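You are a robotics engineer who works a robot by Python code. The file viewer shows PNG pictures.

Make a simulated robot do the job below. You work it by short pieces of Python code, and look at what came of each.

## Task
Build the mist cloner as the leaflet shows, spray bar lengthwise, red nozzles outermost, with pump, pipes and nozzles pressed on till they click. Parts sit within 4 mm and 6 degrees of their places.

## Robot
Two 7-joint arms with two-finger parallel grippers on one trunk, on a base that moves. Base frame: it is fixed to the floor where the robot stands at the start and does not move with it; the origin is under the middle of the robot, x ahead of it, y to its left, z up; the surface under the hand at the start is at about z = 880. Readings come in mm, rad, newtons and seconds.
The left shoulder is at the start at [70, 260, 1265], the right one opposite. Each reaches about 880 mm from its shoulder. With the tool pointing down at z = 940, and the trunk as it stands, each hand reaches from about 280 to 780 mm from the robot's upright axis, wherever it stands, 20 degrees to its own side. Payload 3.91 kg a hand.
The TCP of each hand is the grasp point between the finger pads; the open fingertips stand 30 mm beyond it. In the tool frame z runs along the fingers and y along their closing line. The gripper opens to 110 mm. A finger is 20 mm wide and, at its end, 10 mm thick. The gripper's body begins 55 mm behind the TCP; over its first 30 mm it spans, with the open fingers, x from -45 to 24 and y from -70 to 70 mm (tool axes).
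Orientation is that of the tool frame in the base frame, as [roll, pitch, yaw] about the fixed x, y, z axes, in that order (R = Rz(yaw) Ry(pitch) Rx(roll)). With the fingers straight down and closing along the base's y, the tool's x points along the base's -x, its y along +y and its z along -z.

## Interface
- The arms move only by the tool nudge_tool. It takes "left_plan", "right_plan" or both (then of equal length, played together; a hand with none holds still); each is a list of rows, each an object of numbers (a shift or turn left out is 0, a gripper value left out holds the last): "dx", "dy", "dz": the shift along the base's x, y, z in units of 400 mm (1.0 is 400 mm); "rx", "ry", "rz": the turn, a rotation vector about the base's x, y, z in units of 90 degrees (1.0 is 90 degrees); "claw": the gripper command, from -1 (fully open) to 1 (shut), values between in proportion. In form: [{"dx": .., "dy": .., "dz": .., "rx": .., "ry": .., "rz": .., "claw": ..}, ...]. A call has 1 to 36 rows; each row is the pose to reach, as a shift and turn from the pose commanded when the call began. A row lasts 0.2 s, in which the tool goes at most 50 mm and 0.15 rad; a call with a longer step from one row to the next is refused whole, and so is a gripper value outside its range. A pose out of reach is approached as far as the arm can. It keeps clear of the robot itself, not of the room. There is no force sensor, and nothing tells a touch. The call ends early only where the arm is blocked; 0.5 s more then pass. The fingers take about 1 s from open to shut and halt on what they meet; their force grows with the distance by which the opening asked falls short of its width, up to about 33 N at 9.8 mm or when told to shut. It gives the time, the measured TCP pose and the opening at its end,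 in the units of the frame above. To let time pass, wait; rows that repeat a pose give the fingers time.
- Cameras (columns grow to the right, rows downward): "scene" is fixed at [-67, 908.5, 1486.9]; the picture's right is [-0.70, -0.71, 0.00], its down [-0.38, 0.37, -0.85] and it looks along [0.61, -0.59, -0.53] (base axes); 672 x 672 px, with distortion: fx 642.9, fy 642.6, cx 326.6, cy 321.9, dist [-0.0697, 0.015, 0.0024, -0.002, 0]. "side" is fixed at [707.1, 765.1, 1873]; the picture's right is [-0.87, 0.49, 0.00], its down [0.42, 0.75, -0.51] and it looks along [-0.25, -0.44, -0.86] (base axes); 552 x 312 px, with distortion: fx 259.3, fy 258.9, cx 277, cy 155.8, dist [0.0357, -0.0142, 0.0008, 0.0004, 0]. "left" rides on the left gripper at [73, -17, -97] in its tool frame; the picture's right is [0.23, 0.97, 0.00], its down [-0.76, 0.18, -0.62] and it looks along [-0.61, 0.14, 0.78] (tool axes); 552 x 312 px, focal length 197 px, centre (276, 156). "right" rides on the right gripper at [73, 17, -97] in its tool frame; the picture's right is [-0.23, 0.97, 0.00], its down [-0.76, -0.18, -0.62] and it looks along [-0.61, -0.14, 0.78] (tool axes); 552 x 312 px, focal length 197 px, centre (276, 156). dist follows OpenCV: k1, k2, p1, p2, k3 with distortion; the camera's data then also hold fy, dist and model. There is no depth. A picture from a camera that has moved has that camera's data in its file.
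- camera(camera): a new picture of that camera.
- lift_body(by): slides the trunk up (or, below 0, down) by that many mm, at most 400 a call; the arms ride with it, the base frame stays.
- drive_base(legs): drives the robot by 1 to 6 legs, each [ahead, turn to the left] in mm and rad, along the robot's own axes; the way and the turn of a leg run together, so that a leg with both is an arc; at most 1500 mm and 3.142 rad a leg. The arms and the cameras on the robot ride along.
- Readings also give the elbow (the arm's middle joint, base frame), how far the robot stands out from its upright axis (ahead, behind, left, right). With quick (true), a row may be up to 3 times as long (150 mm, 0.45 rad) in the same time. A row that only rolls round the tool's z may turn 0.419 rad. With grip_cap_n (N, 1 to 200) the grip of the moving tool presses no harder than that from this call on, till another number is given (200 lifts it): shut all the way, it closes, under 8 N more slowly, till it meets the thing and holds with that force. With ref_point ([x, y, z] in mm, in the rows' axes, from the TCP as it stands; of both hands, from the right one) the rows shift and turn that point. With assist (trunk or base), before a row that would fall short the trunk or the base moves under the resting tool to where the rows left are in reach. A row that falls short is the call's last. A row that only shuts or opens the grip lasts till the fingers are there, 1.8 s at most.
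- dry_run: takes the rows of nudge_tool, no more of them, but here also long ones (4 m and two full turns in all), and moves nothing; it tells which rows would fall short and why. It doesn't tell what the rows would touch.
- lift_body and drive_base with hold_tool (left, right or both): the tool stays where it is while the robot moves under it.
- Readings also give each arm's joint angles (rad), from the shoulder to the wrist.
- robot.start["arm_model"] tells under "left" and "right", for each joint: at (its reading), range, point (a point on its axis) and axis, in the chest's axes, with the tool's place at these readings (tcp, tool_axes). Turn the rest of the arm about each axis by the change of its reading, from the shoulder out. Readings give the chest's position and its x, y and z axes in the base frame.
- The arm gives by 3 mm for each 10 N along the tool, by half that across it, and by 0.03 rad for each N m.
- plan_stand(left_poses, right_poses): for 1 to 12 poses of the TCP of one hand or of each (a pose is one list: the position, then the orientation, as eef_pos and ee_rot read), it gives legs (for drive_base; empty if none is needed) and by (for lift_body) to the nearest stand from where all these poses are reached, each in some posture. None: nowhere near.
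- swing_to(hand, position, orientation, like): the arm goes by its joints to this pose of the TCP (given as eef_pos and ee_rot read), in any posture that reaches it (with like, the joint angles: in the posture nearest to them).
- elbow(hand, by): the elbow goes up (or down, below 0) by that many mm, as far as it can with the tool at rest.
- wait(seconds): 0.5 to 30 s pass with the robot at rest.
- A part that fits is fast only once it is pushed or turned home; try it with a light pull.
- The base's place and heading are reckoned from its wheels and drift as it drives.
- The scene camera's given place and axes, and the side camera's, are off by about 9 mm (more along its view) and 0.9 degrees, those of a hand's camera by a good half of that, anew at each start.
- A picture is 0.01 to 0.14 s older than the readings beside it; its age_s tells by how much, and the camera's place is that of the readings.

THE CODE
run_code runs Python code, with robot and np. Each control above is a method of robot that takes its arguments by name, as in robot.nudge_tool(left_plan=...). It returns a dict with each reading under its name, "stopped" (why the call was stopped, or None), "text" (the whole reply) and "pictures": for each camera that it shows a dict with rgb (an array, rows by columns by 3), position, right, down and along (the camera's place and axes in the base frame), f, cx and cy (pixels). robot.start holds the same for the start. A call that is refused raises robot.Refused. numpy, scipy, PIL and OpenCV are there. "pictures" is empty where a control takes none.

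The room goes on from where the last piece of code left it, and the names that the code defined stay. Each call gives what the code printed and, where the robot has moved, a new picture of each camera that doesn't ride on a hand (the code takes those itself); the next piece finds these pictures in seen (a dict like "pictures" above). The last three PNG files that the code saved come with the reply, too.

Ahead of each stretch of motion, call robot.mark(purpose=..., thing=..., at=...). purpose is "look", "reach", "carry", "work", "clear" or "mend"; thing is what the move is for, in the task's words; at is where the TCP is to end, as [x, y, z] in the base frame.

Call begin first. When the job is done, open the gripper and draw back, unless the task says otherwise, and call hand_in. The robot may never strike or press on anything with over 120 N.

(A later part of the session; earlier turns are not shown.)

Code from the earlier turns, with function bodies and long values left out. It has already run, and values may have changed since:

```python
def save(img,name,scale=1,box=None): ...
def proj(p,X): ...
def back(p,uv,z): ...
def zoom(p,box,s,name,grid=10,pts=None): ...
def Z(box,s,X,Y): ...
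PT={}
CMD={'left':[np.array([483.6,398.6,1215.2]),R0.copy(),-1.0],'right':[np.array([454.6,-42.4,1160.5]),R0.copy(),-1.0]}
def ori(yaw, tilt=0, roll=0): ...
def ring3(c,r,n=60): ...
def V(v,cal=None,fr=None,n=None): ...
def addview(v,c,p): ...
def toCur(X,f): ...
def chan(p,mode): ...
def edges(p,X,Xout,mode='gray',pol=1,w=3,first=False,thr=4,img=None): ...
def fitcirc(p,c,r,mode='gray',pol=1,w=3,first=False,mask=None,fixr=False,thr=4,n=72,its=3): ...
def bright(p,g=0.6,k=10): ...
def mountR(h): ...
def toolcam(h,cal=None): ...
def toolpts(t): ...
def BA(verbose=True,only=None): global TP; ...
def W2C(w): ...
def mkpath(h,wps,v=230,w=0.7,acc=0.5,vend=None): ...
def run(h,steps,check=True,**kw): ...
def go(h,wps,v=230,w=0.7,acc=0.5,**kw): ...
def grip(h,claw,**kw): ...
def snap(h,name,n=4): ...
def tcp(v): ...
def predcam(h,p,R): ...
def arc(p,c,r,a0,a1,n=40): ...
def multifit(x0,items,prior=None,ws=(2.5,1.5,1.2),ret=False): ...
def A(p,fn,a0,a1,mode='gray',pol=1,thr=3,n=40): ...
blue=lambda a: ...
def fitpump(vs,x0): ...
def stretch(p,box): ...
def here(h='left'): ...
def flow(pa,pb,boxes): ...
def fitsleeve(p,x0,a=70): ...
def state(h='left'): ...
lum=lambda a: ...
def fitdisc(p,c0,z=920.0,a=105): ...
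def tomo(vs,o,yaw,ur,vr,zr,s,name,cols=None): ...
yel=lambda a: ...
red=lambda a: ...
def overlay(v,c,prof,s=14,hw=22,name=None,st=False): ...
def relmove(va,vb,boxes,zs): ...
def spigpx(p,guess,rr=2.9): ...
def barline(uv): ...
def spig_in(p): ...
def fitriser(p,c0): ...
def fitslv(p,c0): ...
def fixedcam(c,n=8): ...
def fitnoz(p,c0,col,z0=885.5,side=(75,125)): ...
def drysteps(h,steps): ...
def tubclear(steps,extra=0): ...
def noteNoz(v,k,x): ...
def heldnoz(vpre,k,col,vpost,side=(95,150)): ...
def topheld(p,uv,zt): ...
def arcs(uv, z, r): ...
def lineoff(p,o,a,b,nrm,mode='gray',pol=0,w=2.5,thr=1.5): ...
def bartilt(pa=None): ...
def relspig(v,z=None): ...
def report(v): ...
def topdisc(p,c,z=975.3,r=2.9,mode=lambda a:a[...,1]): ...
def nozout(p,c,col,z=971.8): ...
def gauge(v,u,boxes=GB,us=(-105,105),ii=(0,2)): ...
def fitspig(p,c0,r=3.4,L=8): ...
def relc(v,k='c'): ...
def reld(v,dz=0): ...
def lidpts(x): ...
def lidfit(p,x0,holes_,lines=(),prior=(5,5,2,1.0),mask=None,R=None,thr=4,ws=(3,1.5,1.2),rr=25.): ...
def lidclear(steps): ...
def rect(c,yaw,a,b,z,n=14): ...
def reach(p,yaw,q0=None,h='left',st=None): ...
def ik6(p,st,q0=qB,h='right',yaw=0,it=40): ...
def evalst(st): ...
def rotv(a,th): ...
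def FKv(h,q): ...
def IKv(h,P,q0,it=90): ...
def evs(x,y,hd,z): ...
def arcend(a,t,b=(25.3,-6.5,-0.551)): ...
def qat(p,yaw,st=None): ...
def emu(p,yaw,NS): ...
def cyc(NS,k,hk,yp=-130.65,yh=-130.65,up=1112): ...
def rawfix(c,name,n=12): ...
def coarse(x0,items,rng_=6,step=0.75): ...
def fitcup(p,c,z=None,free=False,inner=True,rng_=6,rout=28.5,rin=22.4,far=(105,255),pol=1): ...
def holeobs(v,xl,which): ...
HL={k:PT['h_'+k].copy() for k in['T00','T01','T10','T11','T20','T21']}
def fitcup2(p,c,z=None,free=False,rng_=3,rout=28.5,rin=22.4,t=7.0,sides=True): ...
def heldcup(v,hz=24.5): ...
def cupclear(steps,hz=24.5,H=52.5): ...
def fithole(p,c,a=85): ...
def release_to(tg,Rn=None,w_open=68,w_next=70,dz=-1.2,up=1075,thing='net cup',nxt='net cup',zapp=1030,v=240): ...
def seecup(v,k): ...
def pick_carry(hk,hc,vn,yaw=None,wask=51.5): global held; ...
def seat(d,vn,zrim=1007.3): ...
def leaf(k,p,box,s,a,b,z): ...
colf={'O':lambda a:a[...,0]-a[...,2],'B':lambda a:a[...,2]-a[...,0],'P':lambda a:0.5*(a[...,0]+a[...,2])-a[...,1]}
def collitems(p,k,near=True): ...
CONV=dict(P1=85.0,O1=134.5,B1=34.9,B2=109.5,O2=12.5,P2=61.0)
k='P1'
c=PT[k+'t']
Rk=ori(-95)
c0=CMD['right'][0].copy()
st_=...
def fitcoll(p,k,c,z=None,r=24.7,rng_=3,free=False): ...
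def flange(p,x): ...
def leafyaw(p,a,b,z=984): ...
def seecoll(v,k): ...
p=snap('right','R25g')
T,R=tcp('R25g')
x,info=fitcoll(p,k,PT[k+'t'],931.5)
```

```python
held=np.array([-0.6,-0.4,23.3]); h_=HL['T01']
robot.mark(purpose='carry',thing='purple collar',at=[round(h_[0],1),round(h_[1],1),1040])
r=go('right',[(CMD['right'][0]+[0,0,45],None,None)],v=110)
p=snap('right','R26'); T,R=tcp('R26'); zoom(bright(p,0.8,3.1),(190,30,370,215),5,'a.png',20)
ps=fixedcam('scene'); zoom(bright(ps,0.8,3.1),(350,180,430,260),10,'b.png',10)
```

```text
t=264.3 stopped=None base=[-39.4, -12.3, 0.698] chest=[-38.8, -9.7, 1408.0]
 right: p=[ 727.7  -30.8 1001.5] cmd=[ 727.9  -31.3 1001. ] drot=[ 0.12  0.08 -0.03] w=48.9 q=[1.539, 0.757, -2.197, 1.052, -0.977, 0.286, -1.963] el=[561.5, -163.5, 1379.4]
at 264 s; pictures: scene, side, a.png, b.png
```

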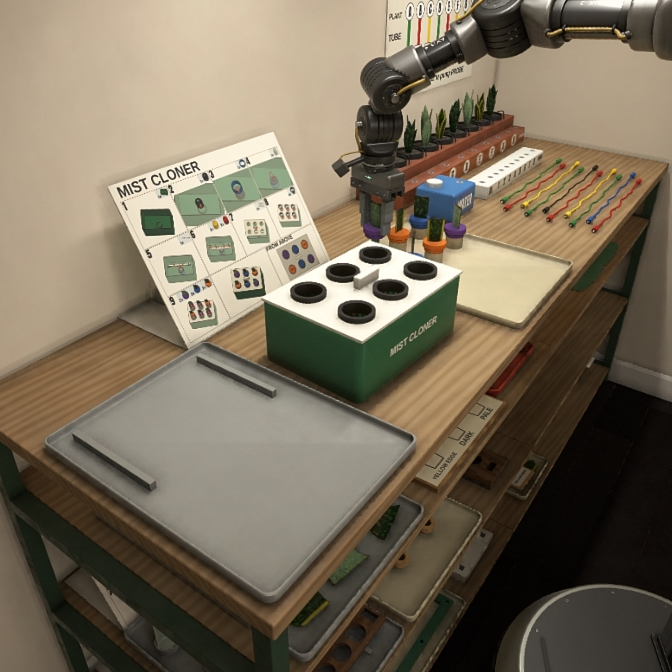

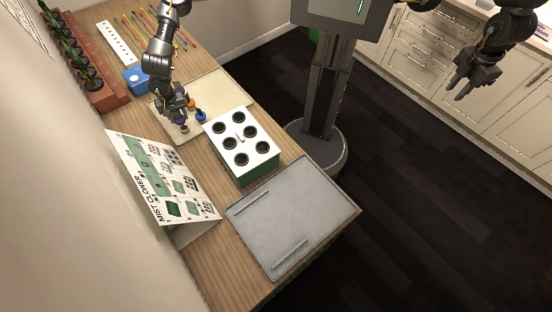

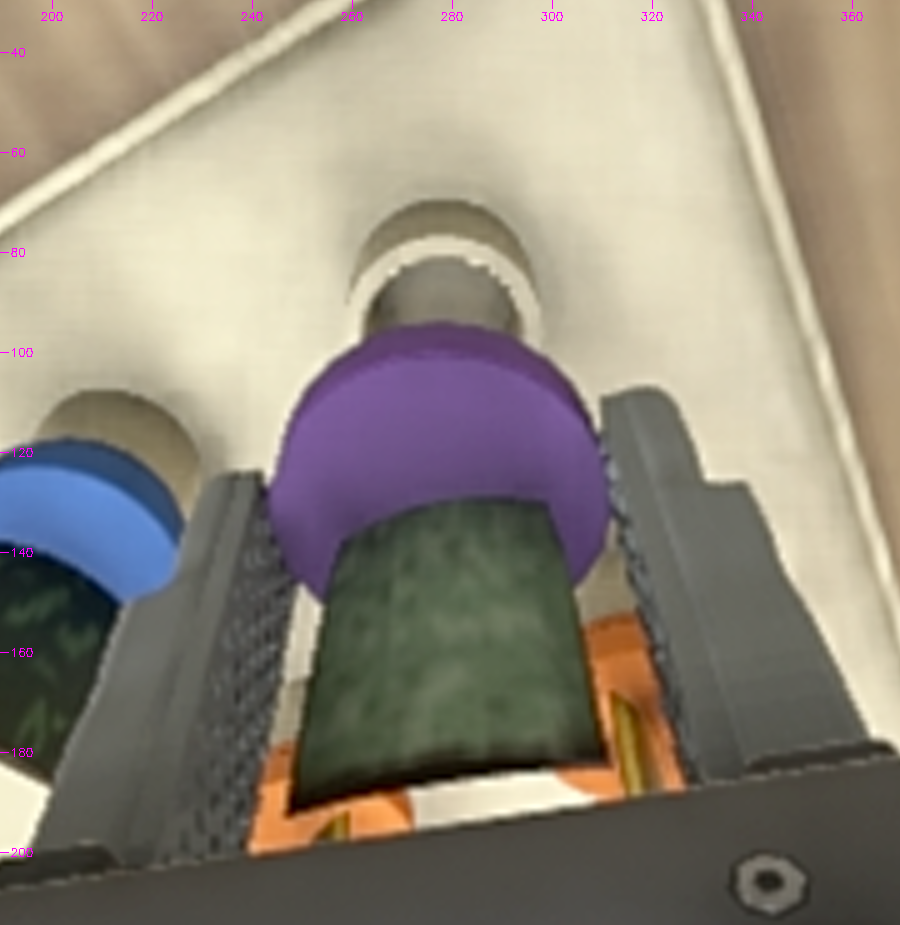

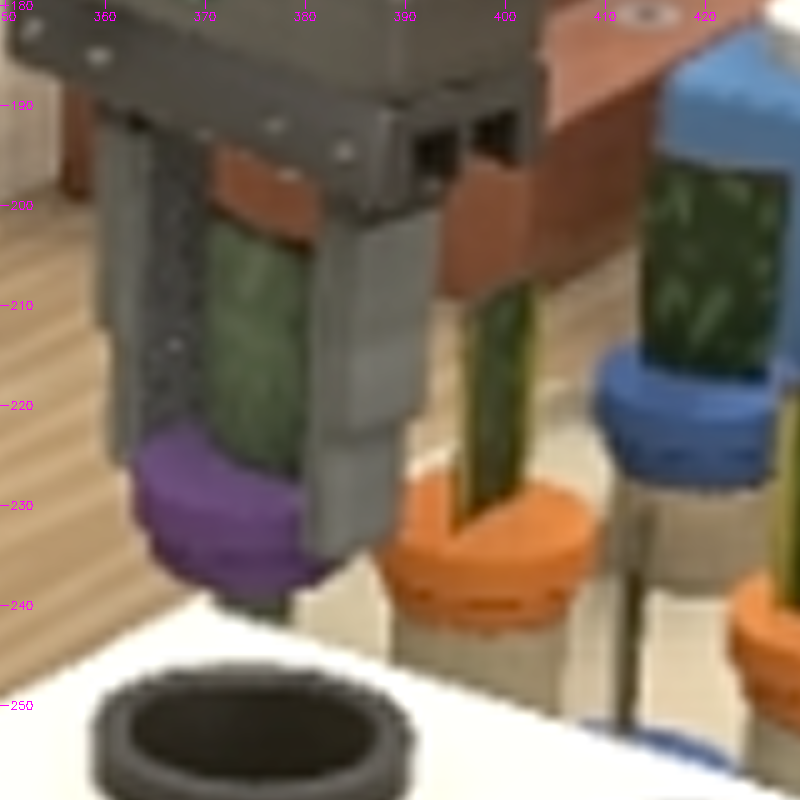

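```python
def curyaw():
    R_=CMD['right'][1]; y=np.degrees(np.arctan2(-R_[1,0],-R_[0,0])); return y-360 if y>0 else y
def fitrim(p,c,z=1007.3):
    # inner and outer edge of a seated cup's rim on the camera's side
    it=[A(p,lambda x:(x[0],x[1],z-8.3,x[2]),-65,65,'gray',1,6,40),A(p,lambda x:(x[0],x[1],z,x[2]),95,110,'gray',1,6,6),A(p,lambda x:(x[0],x[1],z,x[2]),-110,-95,'gray',1,6,6)]
    x0=coarse([c[0],c[1],29.],it[:1],3,0.75); return multifit(x0,it[:1],prior=[5,5,.1],ws=(1.5,1.2))
def carry_coll(k,hk,vn,via=None):
    c0=CMD['right'][0].copy(); y1=curyaw(); y2=y1+6.3-CONV[k]; Rn=ori(y2); h_=HL[hk]
    tg=np.array([h_[0],h_[1],1033.])-Rn@held
    wps=[(np.array([c0[0],c0[1],1108.]),None,None,42,170)]
    wps.append(((np.array([*via,1110.]) if via is not None else np.r_[(c0[:2]+tg[:2])/2,1110.]),ori((y1+y2)/2),None,60))
    wps+=[(np.array([tg[0],tg[1],1110.]),Rn,None,20),(tg,None,None,0,100)]
    st_=mkpath('right',wps,v=230,w=0.7)
    print(len(st_),'start',[(round(s[0][2]),round(float(np.hypot(*(s[0]-c0)[:2])))) for s in st_[:8]],'entry',[(round(s[0][2]),round(float(np.hypot(*(s[0]-tg)[:2])),1)) for s in st_[-6:]])
    r=run('right',st_)
    if r is None: return None
    p=snap('right',vn); T,R=tcp(vn); x,info=fitrim(p,h_); ct=T+R@held; xc,inf2=fitcoll(p,k,ct,rng_=1.5)
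    print(vn,'collar',ct.round(2),'seen',xc.round(2),'cup',x.round(2),info,'prior',h_[:2].round(1))
    zoom(bright(p,0.7,5.5),(190,50,370,215),6,'a.png',20,np.r_[proj(p,ring3([x[0],x[1],1007.3],22.6,40)),proj(p,ring3([x[0],x[1],999],29,40)),proj(p,ring3(ct,24.7,40))])
    ps=fixedcam('scene'); u=proj(ps,ct)[0].astype(int); zoom(bright(ps,0.8,3.1),(u[0]-40,u[1]-45,u[0]+40,u[1]+40),10,'b.png',10,np.r_[proj(ps,ring3(ct,24.7,24)),proj(ps,ring3([x[0],x[1],1007.3],29,24))])
    return x[:2]-ct[:2]
d=carry_coll('P1','T01','R27'); print(d)
```

```text
18 start [(1007, 0), (1027, 0), (1057, 0), (1090, 5), (1108, 35), (1109, 69), (1109, 104), (1110, 138)] entry [(1110, 47.5), (1109, 13.2), (1089, 0.0), (1071, 0.0), (1060, 0.0), (1056, 0.0)]
t=268.4 stopped=None base=[-39.4, -12.3, 0.698] chest=[-40.1, -9.8, 1405.8]
 right: p=[ 579.4  291.9 1055. ] cmd=[ 580.8  293.7 1056.3] drot=[ 0.   -0.35  0.23] w=48.9 q=[1.543, 0.037, -2.065, 0.686, -1.216, 0.351, -0.265] el=[463.1, 85.9, 1380.8]
R27 collar [ 579.73  292.91 1031.23] seen [ 580.83  292.83 1031.23   24.97] cup [578.73 293.56  28.99] [(40, -0.01)] prior [580.1 294. ]
[-0.99908585  0.64926378]
at 268 s; pictures: scene, side, a.png, b.png
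```

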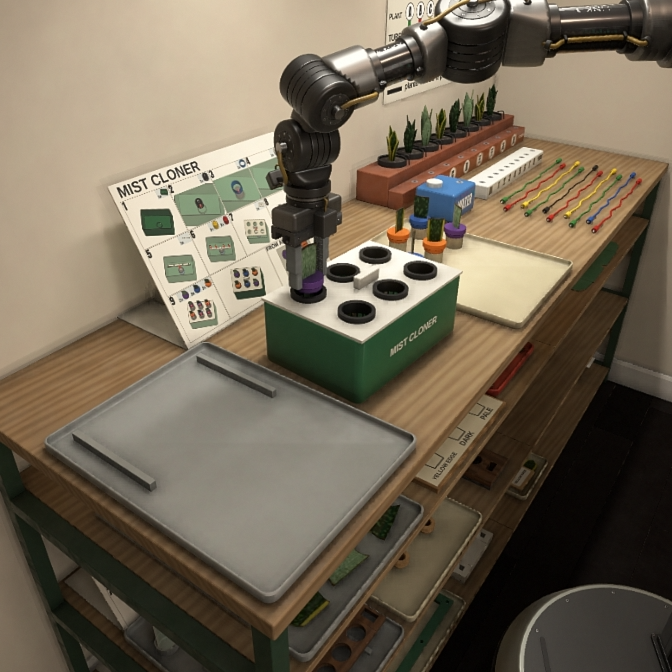

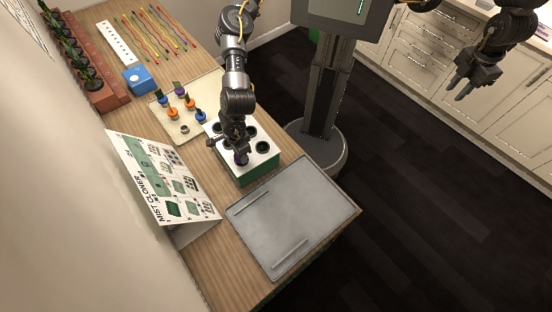

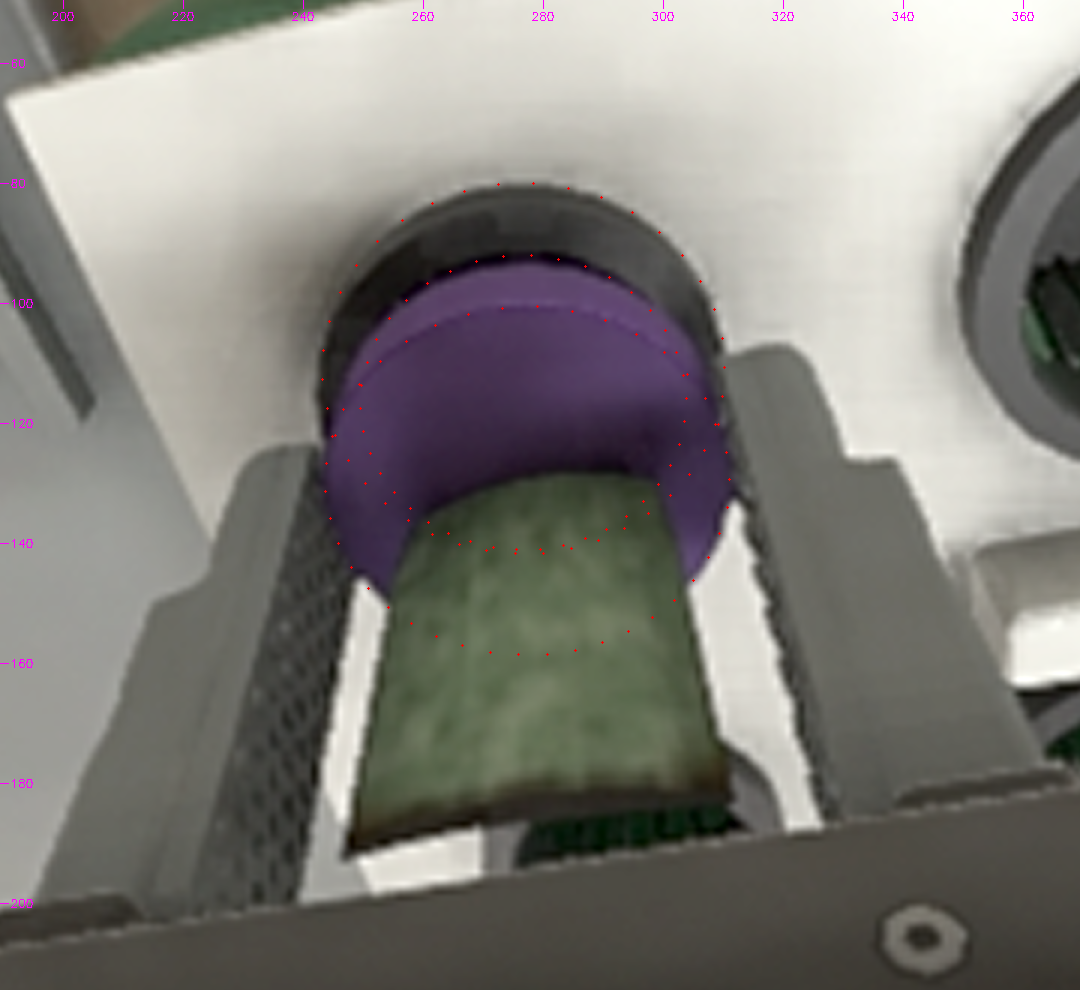

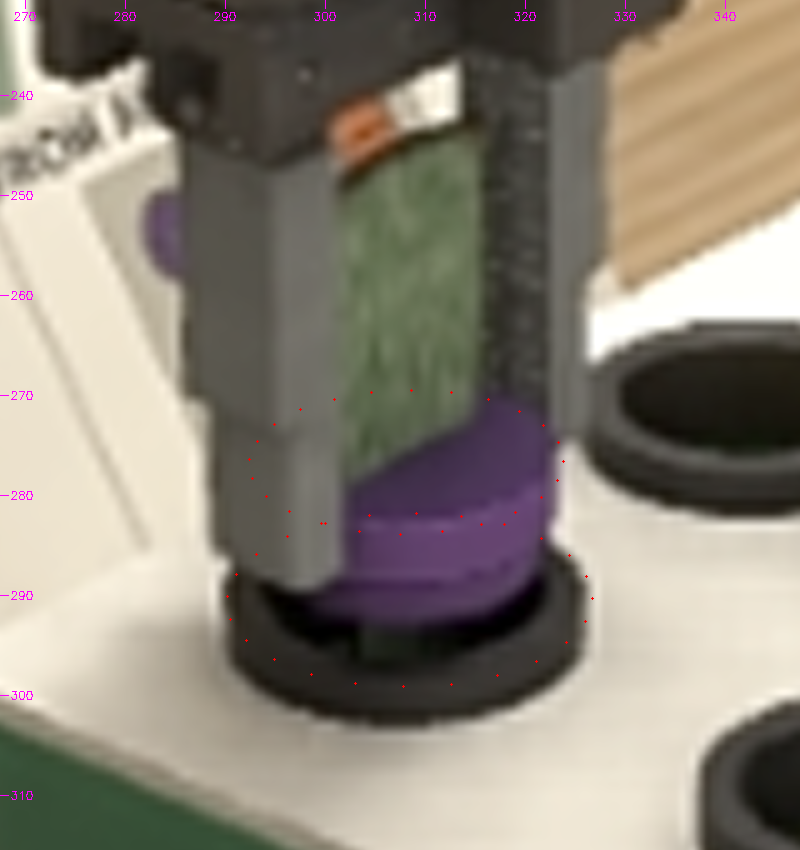

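```python
def seatc(d,vn,k,ztop=1017.6):
    T,R=here('right'); zo=CMD['right'][0][2]-T[2]
    tg=CMD['right'][0]+[*(0.7*np.array(d)),0]; tg[2]=ztop+held[2]-0.8+0.5*zo
    r=go('right',[(tg,None,None)],v=45)
    p=snap('right',vn); T,R=tcp(vn); e=(T+R@held); xc,_=fitcoll(p,k,e,rng_=0); print(vn,'top at',e.round(2),'seen',xc.round(2))
    ps=fixedcam('scene'); u=proj(ps,e)[0].astype(int); zoom(bright(ps,0.8,3.1),(u[0]-40,u[1]-45,u[0]+40,u[1]+30),10,'b.png',10,np.r_[proj(ps,ring3(e,24.7,24))])
    return e[2]-ztop
e=seatc(d,'R28','P1'); print(flow(V('R27'),V('R28'),[(255,140,305,192)]))
```

```text
t=269.4 stopped=None base=[-39.4, -12.3, 0.698] chest=[-40.4, -10.7, 1407.0]
 right: p=[ 578.5  293.4 1041.9] cmd=[ 580.1  294.1 1040.9] drot=[ 0.13 -0.33  0.23] w=48.9 q=[1.517, 0.024, -2.075, 0.656, -1.197, 0.354, -0.272] el=[459.2, 90.6, 1371.7]
R28 top at [ 578.6   293.52 1019.03] seen [ 578.19  293.53 1019.03   24.59]
[(-0.1, 0.05, 0.849)]
at 269 s; pictures: scene, side, b.png
```

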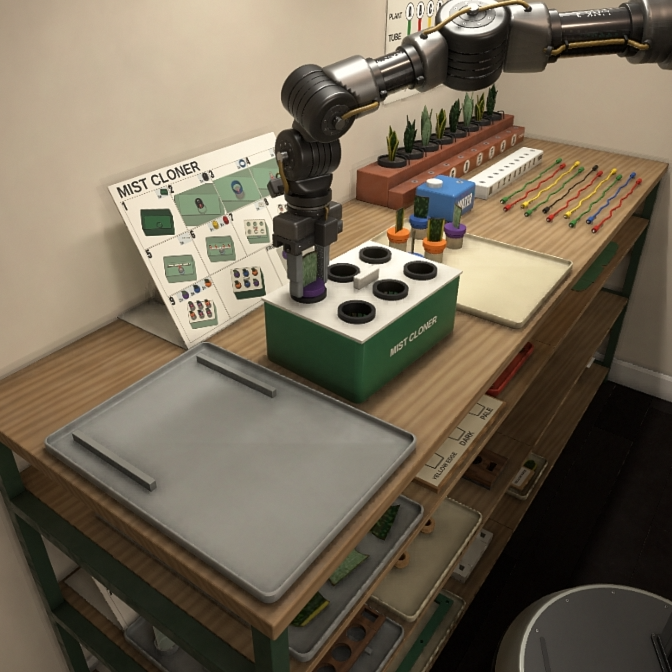

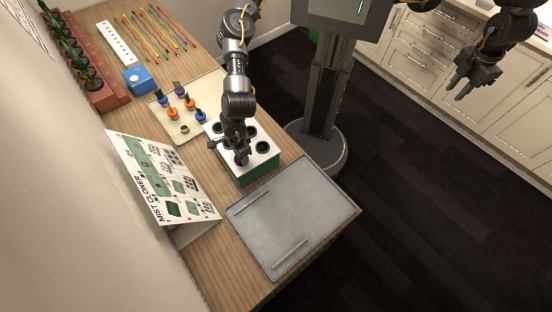

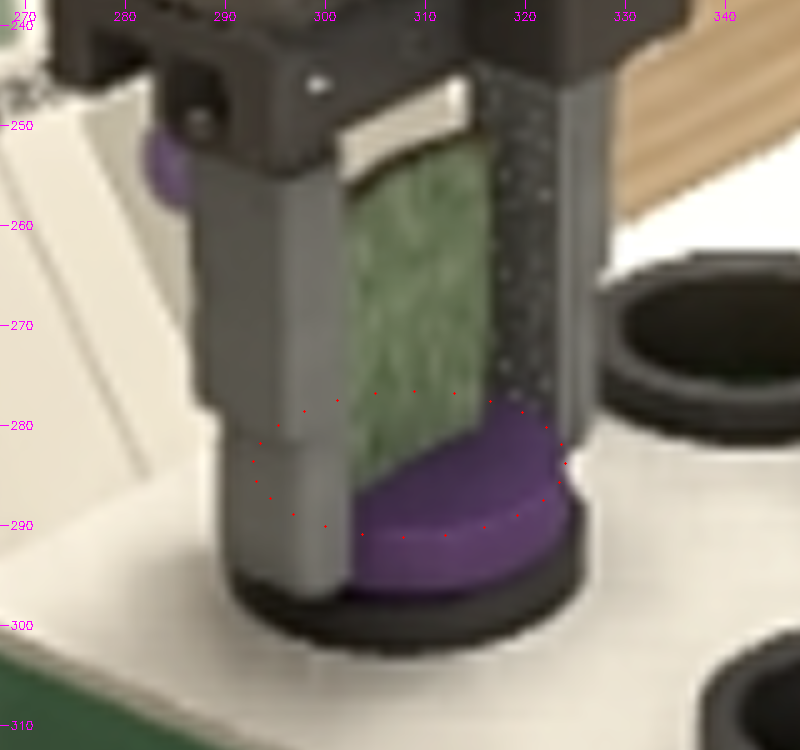

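```python
CN=dict(P='purple collar',O='orange collar',B='blue collar')
def next_coll(k0,k,yaw,via=None,dz=0,w_open=57):
    release_to(None,w_open=w_open,dz=dz,thing=CN[k0[0]],up=1118)
    c0=CMD['right'][0].copy(); y1=curyaw(); c=PT[k+'t']; tg=np.array([c[0],c[1]+0.2,956.2])
    robot.mark(purpose='reach',thing=CN[k[0]],at=tg.round(1).tolist())
    mid=np.array([*via,1112.]) if via is not None else np.r_[(c0[:2]+tg[:2])/2,1112.]
    st_=mkpath('right',[(np.array([c0[0],c0[1],1128.]),None,None,24,180),(mid,ori((y1+yaw)/2),W2C(61),60),(np.array([tg[0],tg[1],1062.]),ori(yaw),None,30),(tg,None,None,0,130)],v=240,w=0.72)
    print(len(st_),'start',[(round(s[0][2]),round(float(np.hypot(*(s[0]-c0)[:2])))) for s in st_[:7]],'entry',[(round(s[0][2]),round(float(np.hypot(*(s[0]-tg)[:2])),1)) for s in st_[-9:]])
    return run('right',st_)
r=next_coll('P1','O1',-75)
k='O1'; hc=seecoll('R29',k)
ps=fixedcam('scene'); zoom(bright(ps,0.8,3.1),(270,225,450,335),6,'b.png',10)
```

```text
t=270.2 stopped=None base=[-39.4, -12.3, 0.698] chest=[-39.1, -9.8, 1405.2]
 right: p=[ 578.5  292.6 1039.7] cmd=[ 580.1  294.1 1040.9] drot=[ 0.18 -0.33 -0.17] w=57.1 q=[1.515, 0.024, -2.073, 0.654, -1.197, 0.351, -0.264] el=[458.5, 91.6, 1368.9]
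21 start [(1048, 0), (1068, 0), (1101, 0), (1126, 20), (1124, 56), (1121, 91), (1119, 127)] entry [(1086, 105.5), (1078, 69.8), (1070, 34.2), (1051, 4.0), (1025, 0.0), (1000, 0.0), (976, 0.0), (961, 0.0), (956, 0.0)]
t=274.9 stopped=None base=[-39.4, -12.3, 0.698] chest=[-40.0, -10.3, 1407.5]
 right: p=[ 656.  -147.4  954.3] cmd=[ 657.4 -145.6  956.2] drot=[ 0.23  0.03 -0.15] w=61.1 q=[1.468, 1.093, -2.169, 1.447, -0.876, 0.035, -2.323] el=[537.6, -288.7, 1369.9]
R29 [ 657.3 -147.6  954.8] [ 657.05 -146.04  931.5    24.69] [(16, 0.0), (14, -0.05), (30, 0.03)] held [ 1.45  0.17 23.28] flange [10.90611013]
at 275 s; pictures: scene, side, a.png, b.png
```

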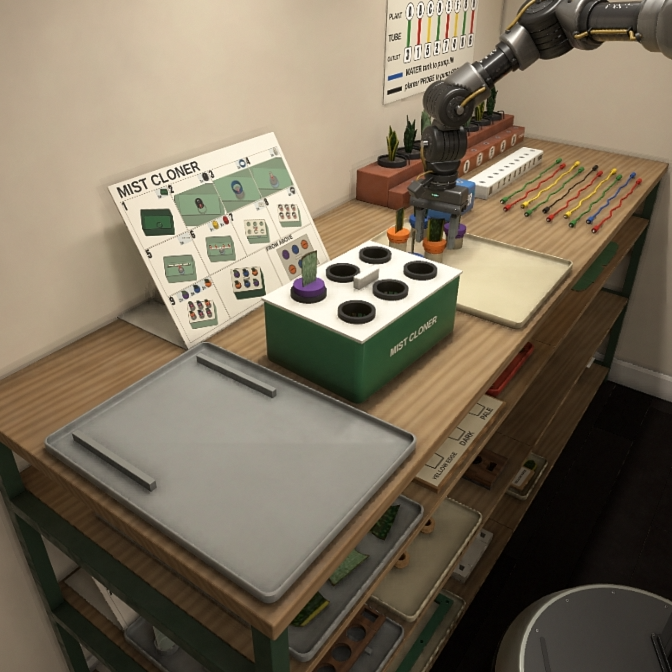

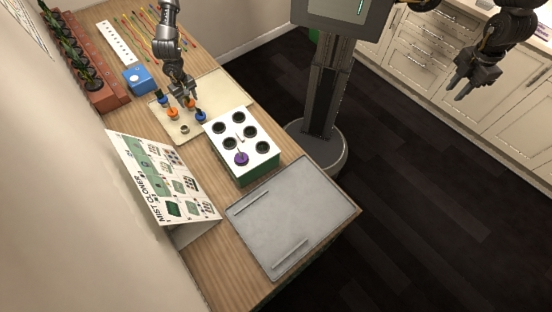

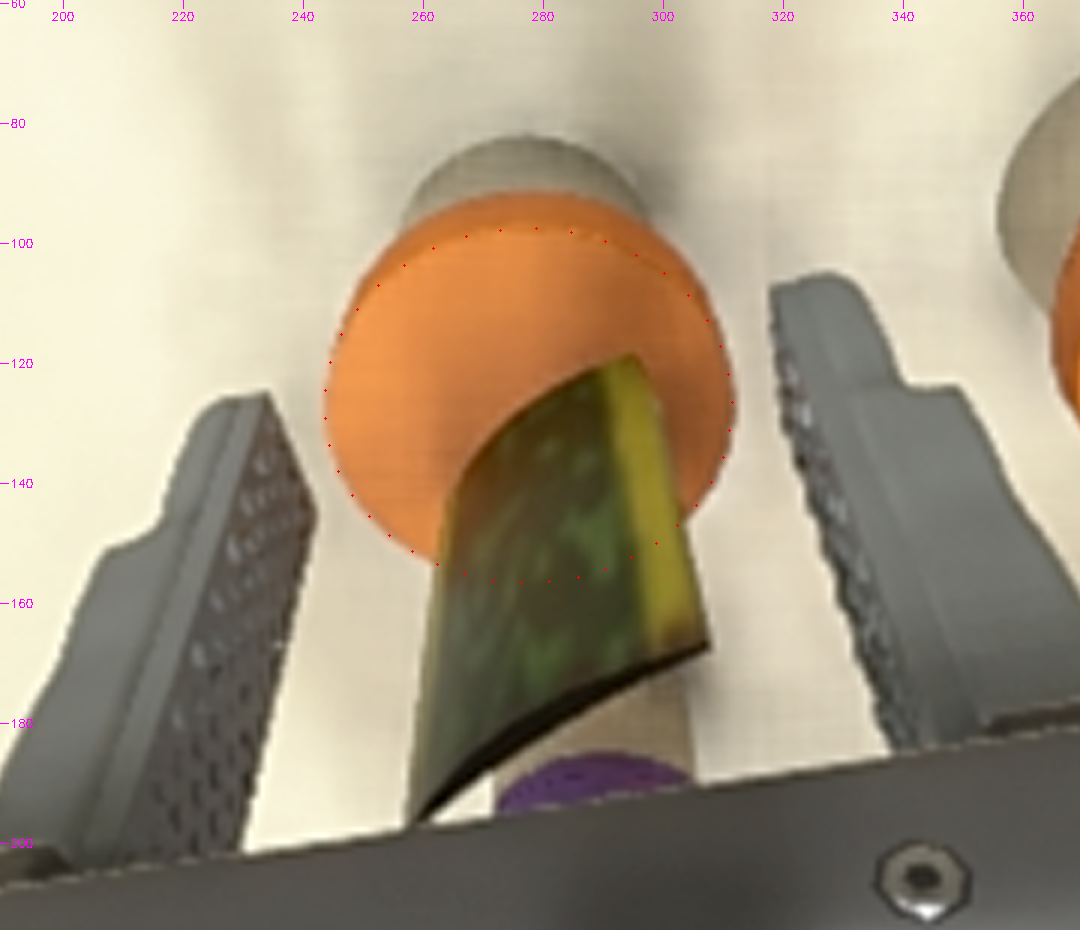

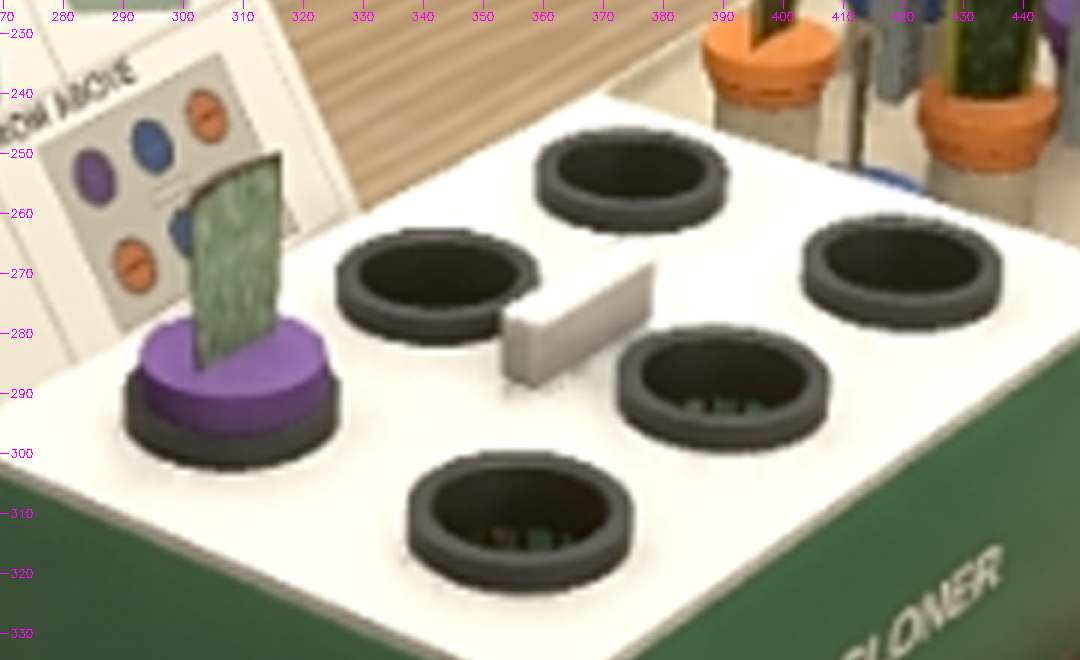

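```python
print(leafyaw(V('R29'),Z((190,60),6,711,648),Z((190,60),6,410,830)))
def grab(k,hc,v):
    global held
    r=grip('right',W2C(44.5))
    if not 47.5<r['right_width']<50.5: print('odd width'); return False
    p=snap('right',v+'g'); T,R=tcp(v+'g'); x,info=fitcoll(p,k,PT[k+'t'],931.5); h2=R.T@(x[:3]-T); f=flow(V(v),p,[(262,88,295,108)])
    held=np.array([0.5*(hc[0]+h2[0]),-0.3,0.5*(hc[2]+h2[2])]); print('held',held.round(2),h2.round(2),f); return True
HL['T00']=HL['T00']+[-0.7,0,0]
if grab(k,hc,'R29'):
    robot.mark(purpose='carry',thing='orange collar',at=[*HL['T00'][:2].round(1).tolist(),1042])
    d=carry_coll('O1','T00','R30',via=(545,80)); print(d)
```

```text
(np.float64(43.4), array([ 659., -147.,  984.]), np.float64(34.6))
t=275.5 stopped=None base=[-39.4, -12.3, 0.698] chest=[-40.0, -10.3, 1407.5]
 right: p=[ 656.3 -147.4  954.2] cmd=[ 657.4 -145.6  956.2] drot=[ 0.23  0.03 -0.15] w=48.6 q=[1.466, 1.093, -2.169, 1.445, -0.876, 0.035, -2.323] el=[537.6, -288.7, 1369.9]
held [ 1.52 -0.3  23.22] [ 1.58 -0.55 23.16] [(-0.29, -0.18, 0.991)]
25 start [(963, 0), (983, 0), (1014, 0), (1047, 0), (1081, 2), (1106, 26), (1108, 56), (1109, 87)] entry [(1110, 40.2), (1109, 14.2), (1090, 0.0), (1072, 0.0), (1060, 0.0), (1056, 0.0)]
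t=280.9 stopped=None base=[-39.4, -12.3, 0.698] chest=[-40.4, -10.2, 1408.4]
 right: p=[ 482.2  284.1 1054.2] cmd=[ 482.8  284.  1056.2] drot=[-0.26 -0.39 -0.12] w=48.6 q=[1.593, 0.129, -1.99, 1.25, -1.185, 0.145, 0.679] el=[485.7, 60.0, 1404.2]
R30 collar [ 484.61  283.74 1030.75] seen [ 484.99  283.47 1030.75   24.85] cup [484.63 283.53  28.81] [(40, 0.01)] prior [484.3 283.6]
[ 0.02556272 -0.21130316]
at 281 s; pictures: scene, side, a.png, b.png
```

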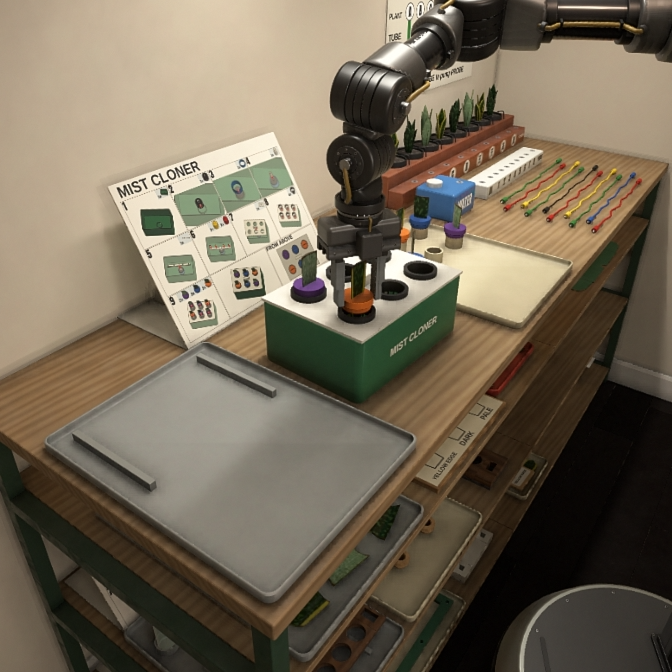

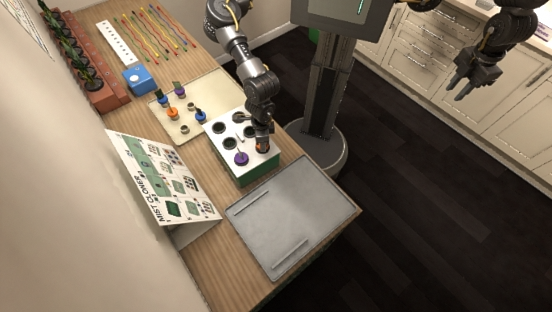

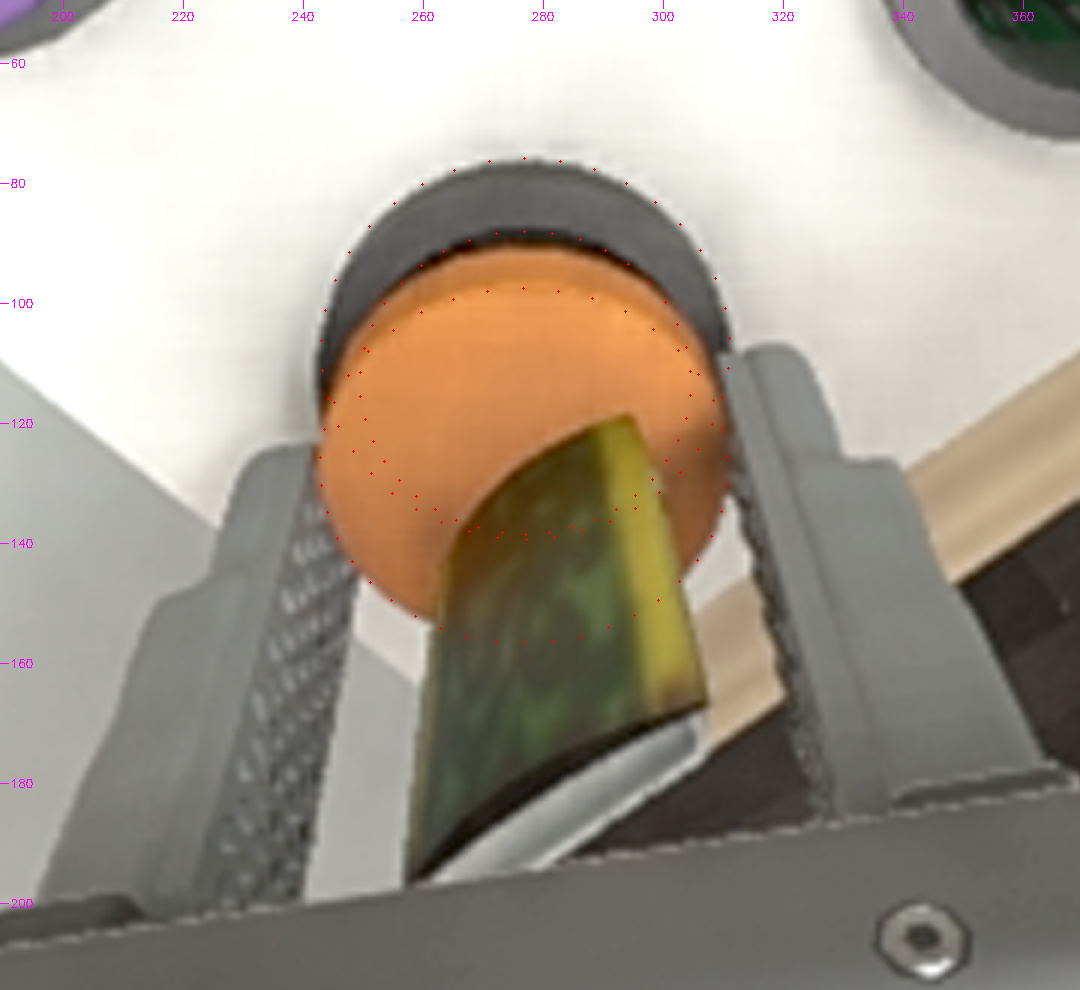

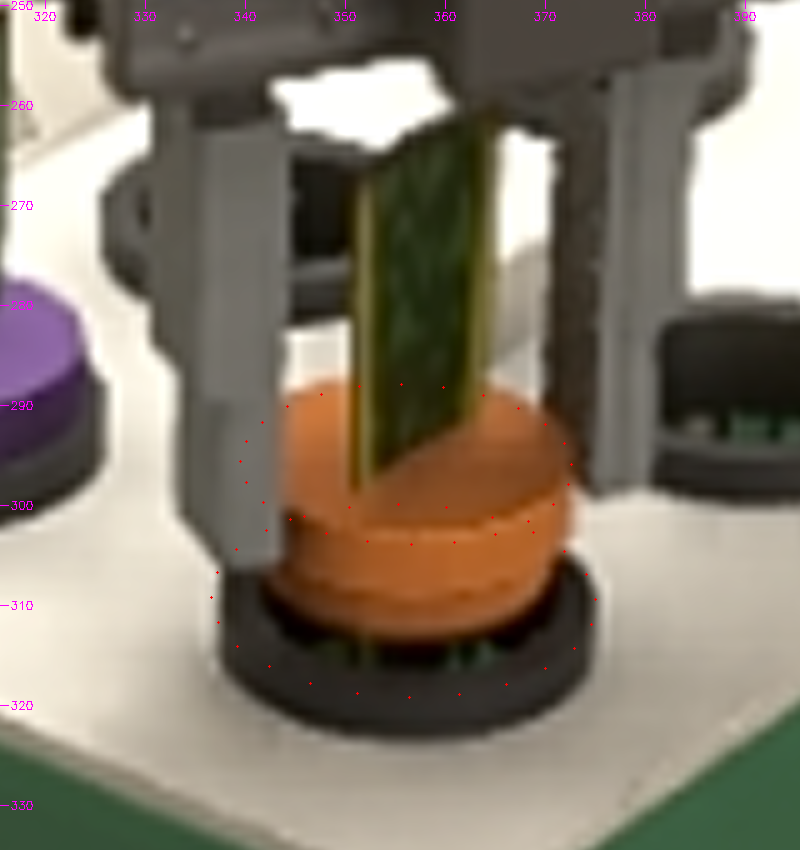

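```python
e=seatc(d,'R31','O1',1018.2)
if e<2:
    r=next_coll('O1','B1',-145,via=(540,110),dz=-e if e>1.2 else 0)
    k='B1'; hc=seecoll('R32',k)
    ps=fixedcam('scene'); zoom(bright(ps,0.8,3.1),(270,225,450,335),6,'c.png',10)
```

```text
t=282.0 stopped=None base=[-39.4, -12.3, 0.698] chest=[-40.6, -10.7, 1408.4]
 right: p=[ 482.1  285.  1041.4] cmd=[ 482.8  283.8 1041.7] drot=[-0.27 -0.38 -0.18] w=48.6 q=[1.569, 0.12, -1.998, 1.22, -1.171, 0.138, 0.663] el=[483.9, 65.7, 1394.2]
R31 top at [ 484.3   284.24 1018.38] seen [ 484.48  284.02 1018.38   24.86]
t=282.6 stopped=None base=[-39.4, -12.3, 0.698] chest=[-40.2, -10.3, 1408.3]
 right: p=[ 481.6  285.5 1040.5] cmd=[ 482.8  283.8 1041.7] drot=[-0.32 -0.36 -0.12] w=56.5 q=[1.567, 0.119, -2.0, 1.218, -1.169, 0.138, 0.663] el=[487.2, 69.7, 1395.5]
17 start [(1049, 0), (1069, 0), (1101, 0), (1126, 22), (1122, 67), (1118, 112), (1113, 158)] entry [(1095, 121.5), (1083, 77.7), (1071, 33.9), (1050, 3.4), (1024, 0.0), (999, 0.0), (976, 0.0), (961, 0.0), (956, 0.0)]
t=286.5 stopped=None base=[-39.4, -12.3, 0.698] chest=[-38.7, -11.3, 1406.6]
 right: p=[637.5 -47.  955.2] cmd=[639.3 -46.6 956.2] drot=[ 0.07  0.05 -0.11] w=60.7 q=[1.475, 0.895, -2.15, 1.463, -0.911, 0.007, -0.895] el=[554.0, -215.5, 1364.6]
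R32 [638.3 -47.4 955.9] [638.69 -47.58 931.5   24.61] [(16, 0.09), (13, -0.11), (29, -0.07)] held [ 0.13  0.41 24.36] flange [12.35437948]
at 287 s; pictures: scene, side, b.png, a.png, c.png
```

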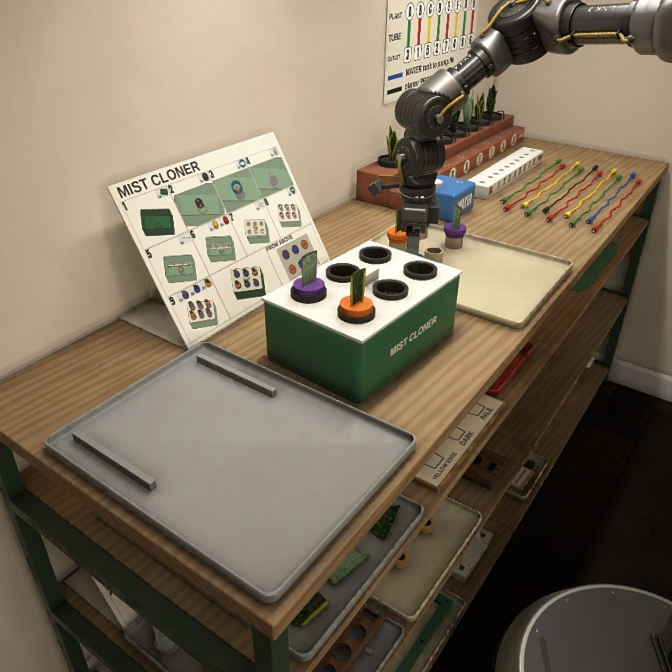

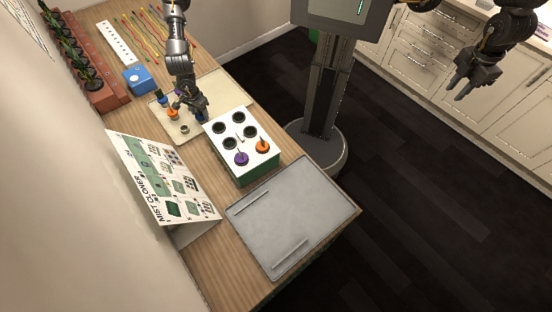

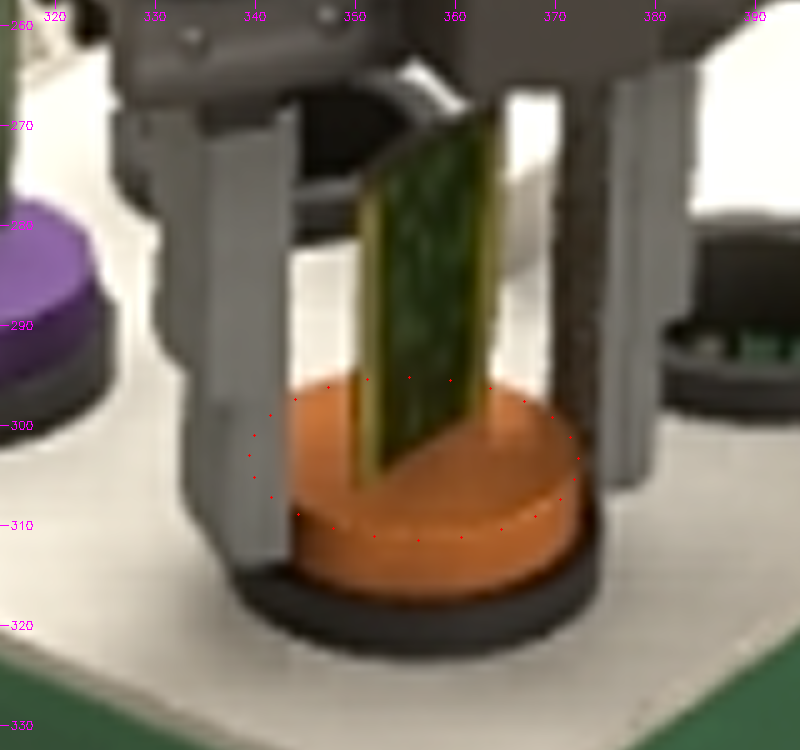

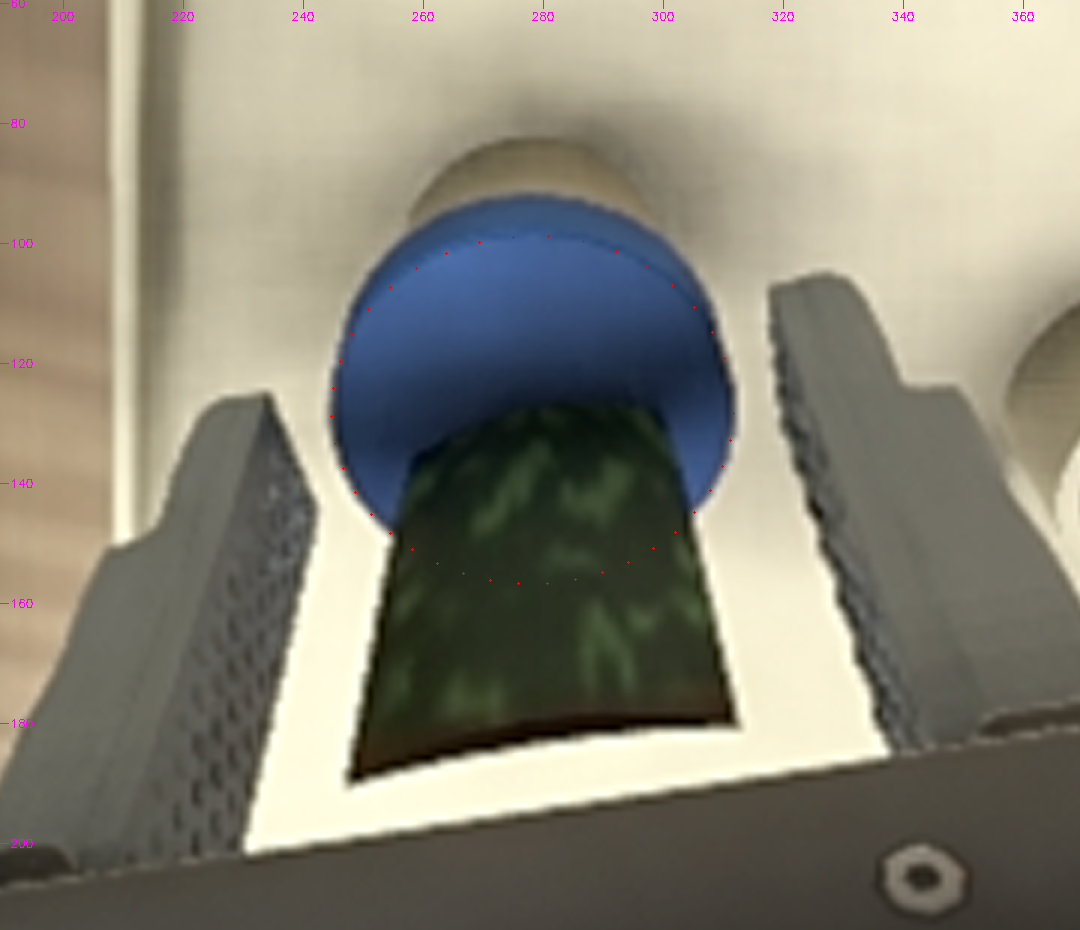

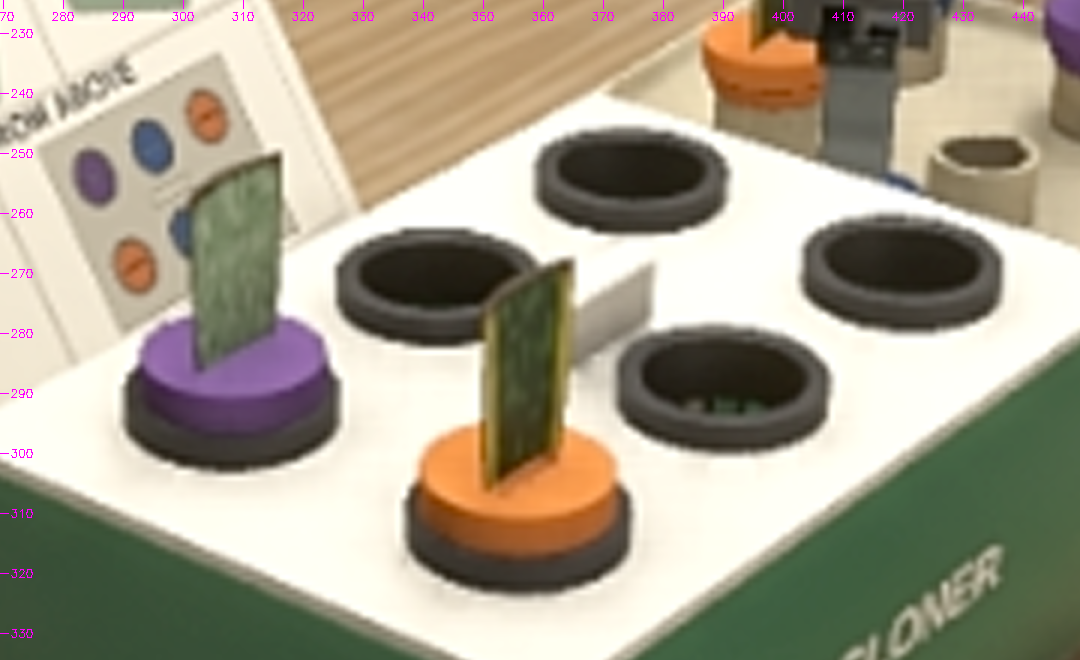

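```python
print(leafyaw(V('R32'),Z((190,60),6,741,727),Z((190,60),6,345,785)))
for v,ks in(('R22',['T11','T10']),):
    for hk in ks:
        x,info=fitcup(V(v),HL[hk],1007.6,rng_=3,rout=29,rin=22.6); print(v,hk,x.round(2),info)
HL['T11']=np.array([589.5,204.6,998.7])
if grab(k,hc,'R32'):
    robot.mark(purpose='carry',thing='blue collar',at=[*HL['T11'][:2].round(1).tolist(),1042])
    d=carry_coll('B1','T11','R33'); print(d)
```

```text
(np.float64(124.3), array([636.8, -48.8, 984. ]), np.float64(36.3))
R22 T11 [ 588.44  205.57 1007.6    29.05   23.6 ] [(40, 0.01), (25, 0.02), (40, -0.01)]
R22 T10 [ 492.66  193.6  1007.6    28.86   21.86] [(40, -0.0), (29, -0.01), (32, 0.02)]
t=287.3 stopped=None base=[-39.4, -12.3, 0.698] chest=[-38.6, -11.4, 1406.6]
 right: p=[637.6 -47.  955.2] cmd=[639.3 -46.6 956.2] drot=[ 0.14 -0.04 -0.11] w=48.7 q=[1.475, 0.895, -2.15, 1.463, -0.911, 0.007, -0.895] el=[554.0, -215.5, 1364.6]
held [ 0.   -0.3  24.33] [-0.13 -0.49 24.3 ] [(-0.69, 0.55, 0.969)]
15 start [(963, 0), (982, 0), (1013, 0), (1045, 0), (1077, 1), (1105, 23), (1109, 65), (1110, 109)] entry [(1110, 59.6), (1110, 16.1), (1091, 0.0), (1073, 0.0), (1061, 0.0), (1057, 0.0)]
t=290.8 stopped=None base=[-39.4, -12.3, 0.698] chest=[-40.6, -9.0, 1409.4]
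 right: p=[ 587.3  204.6 1055.8] cmd=[ 589.5  204.3 1057.3] drot=[ 0.06 -0.28 -0.44] w=48.7 q=[1.599, 0.353, -2.018, 1.204, -1.168, 0.171, -0.098] el=[528.5, -9.0, 1406.2]
R33 collar [ 588.1   205.12 1031.5 ] seen [ 587.57  205.27 1031.5    24.73] cup [589.98 204.66  28.94] [(38, -0.01)] prior [589.5 204.6]
[ 1.87975112 -0.46494514]
at 291 s; pictures: scene, side, a.png, b.png
```

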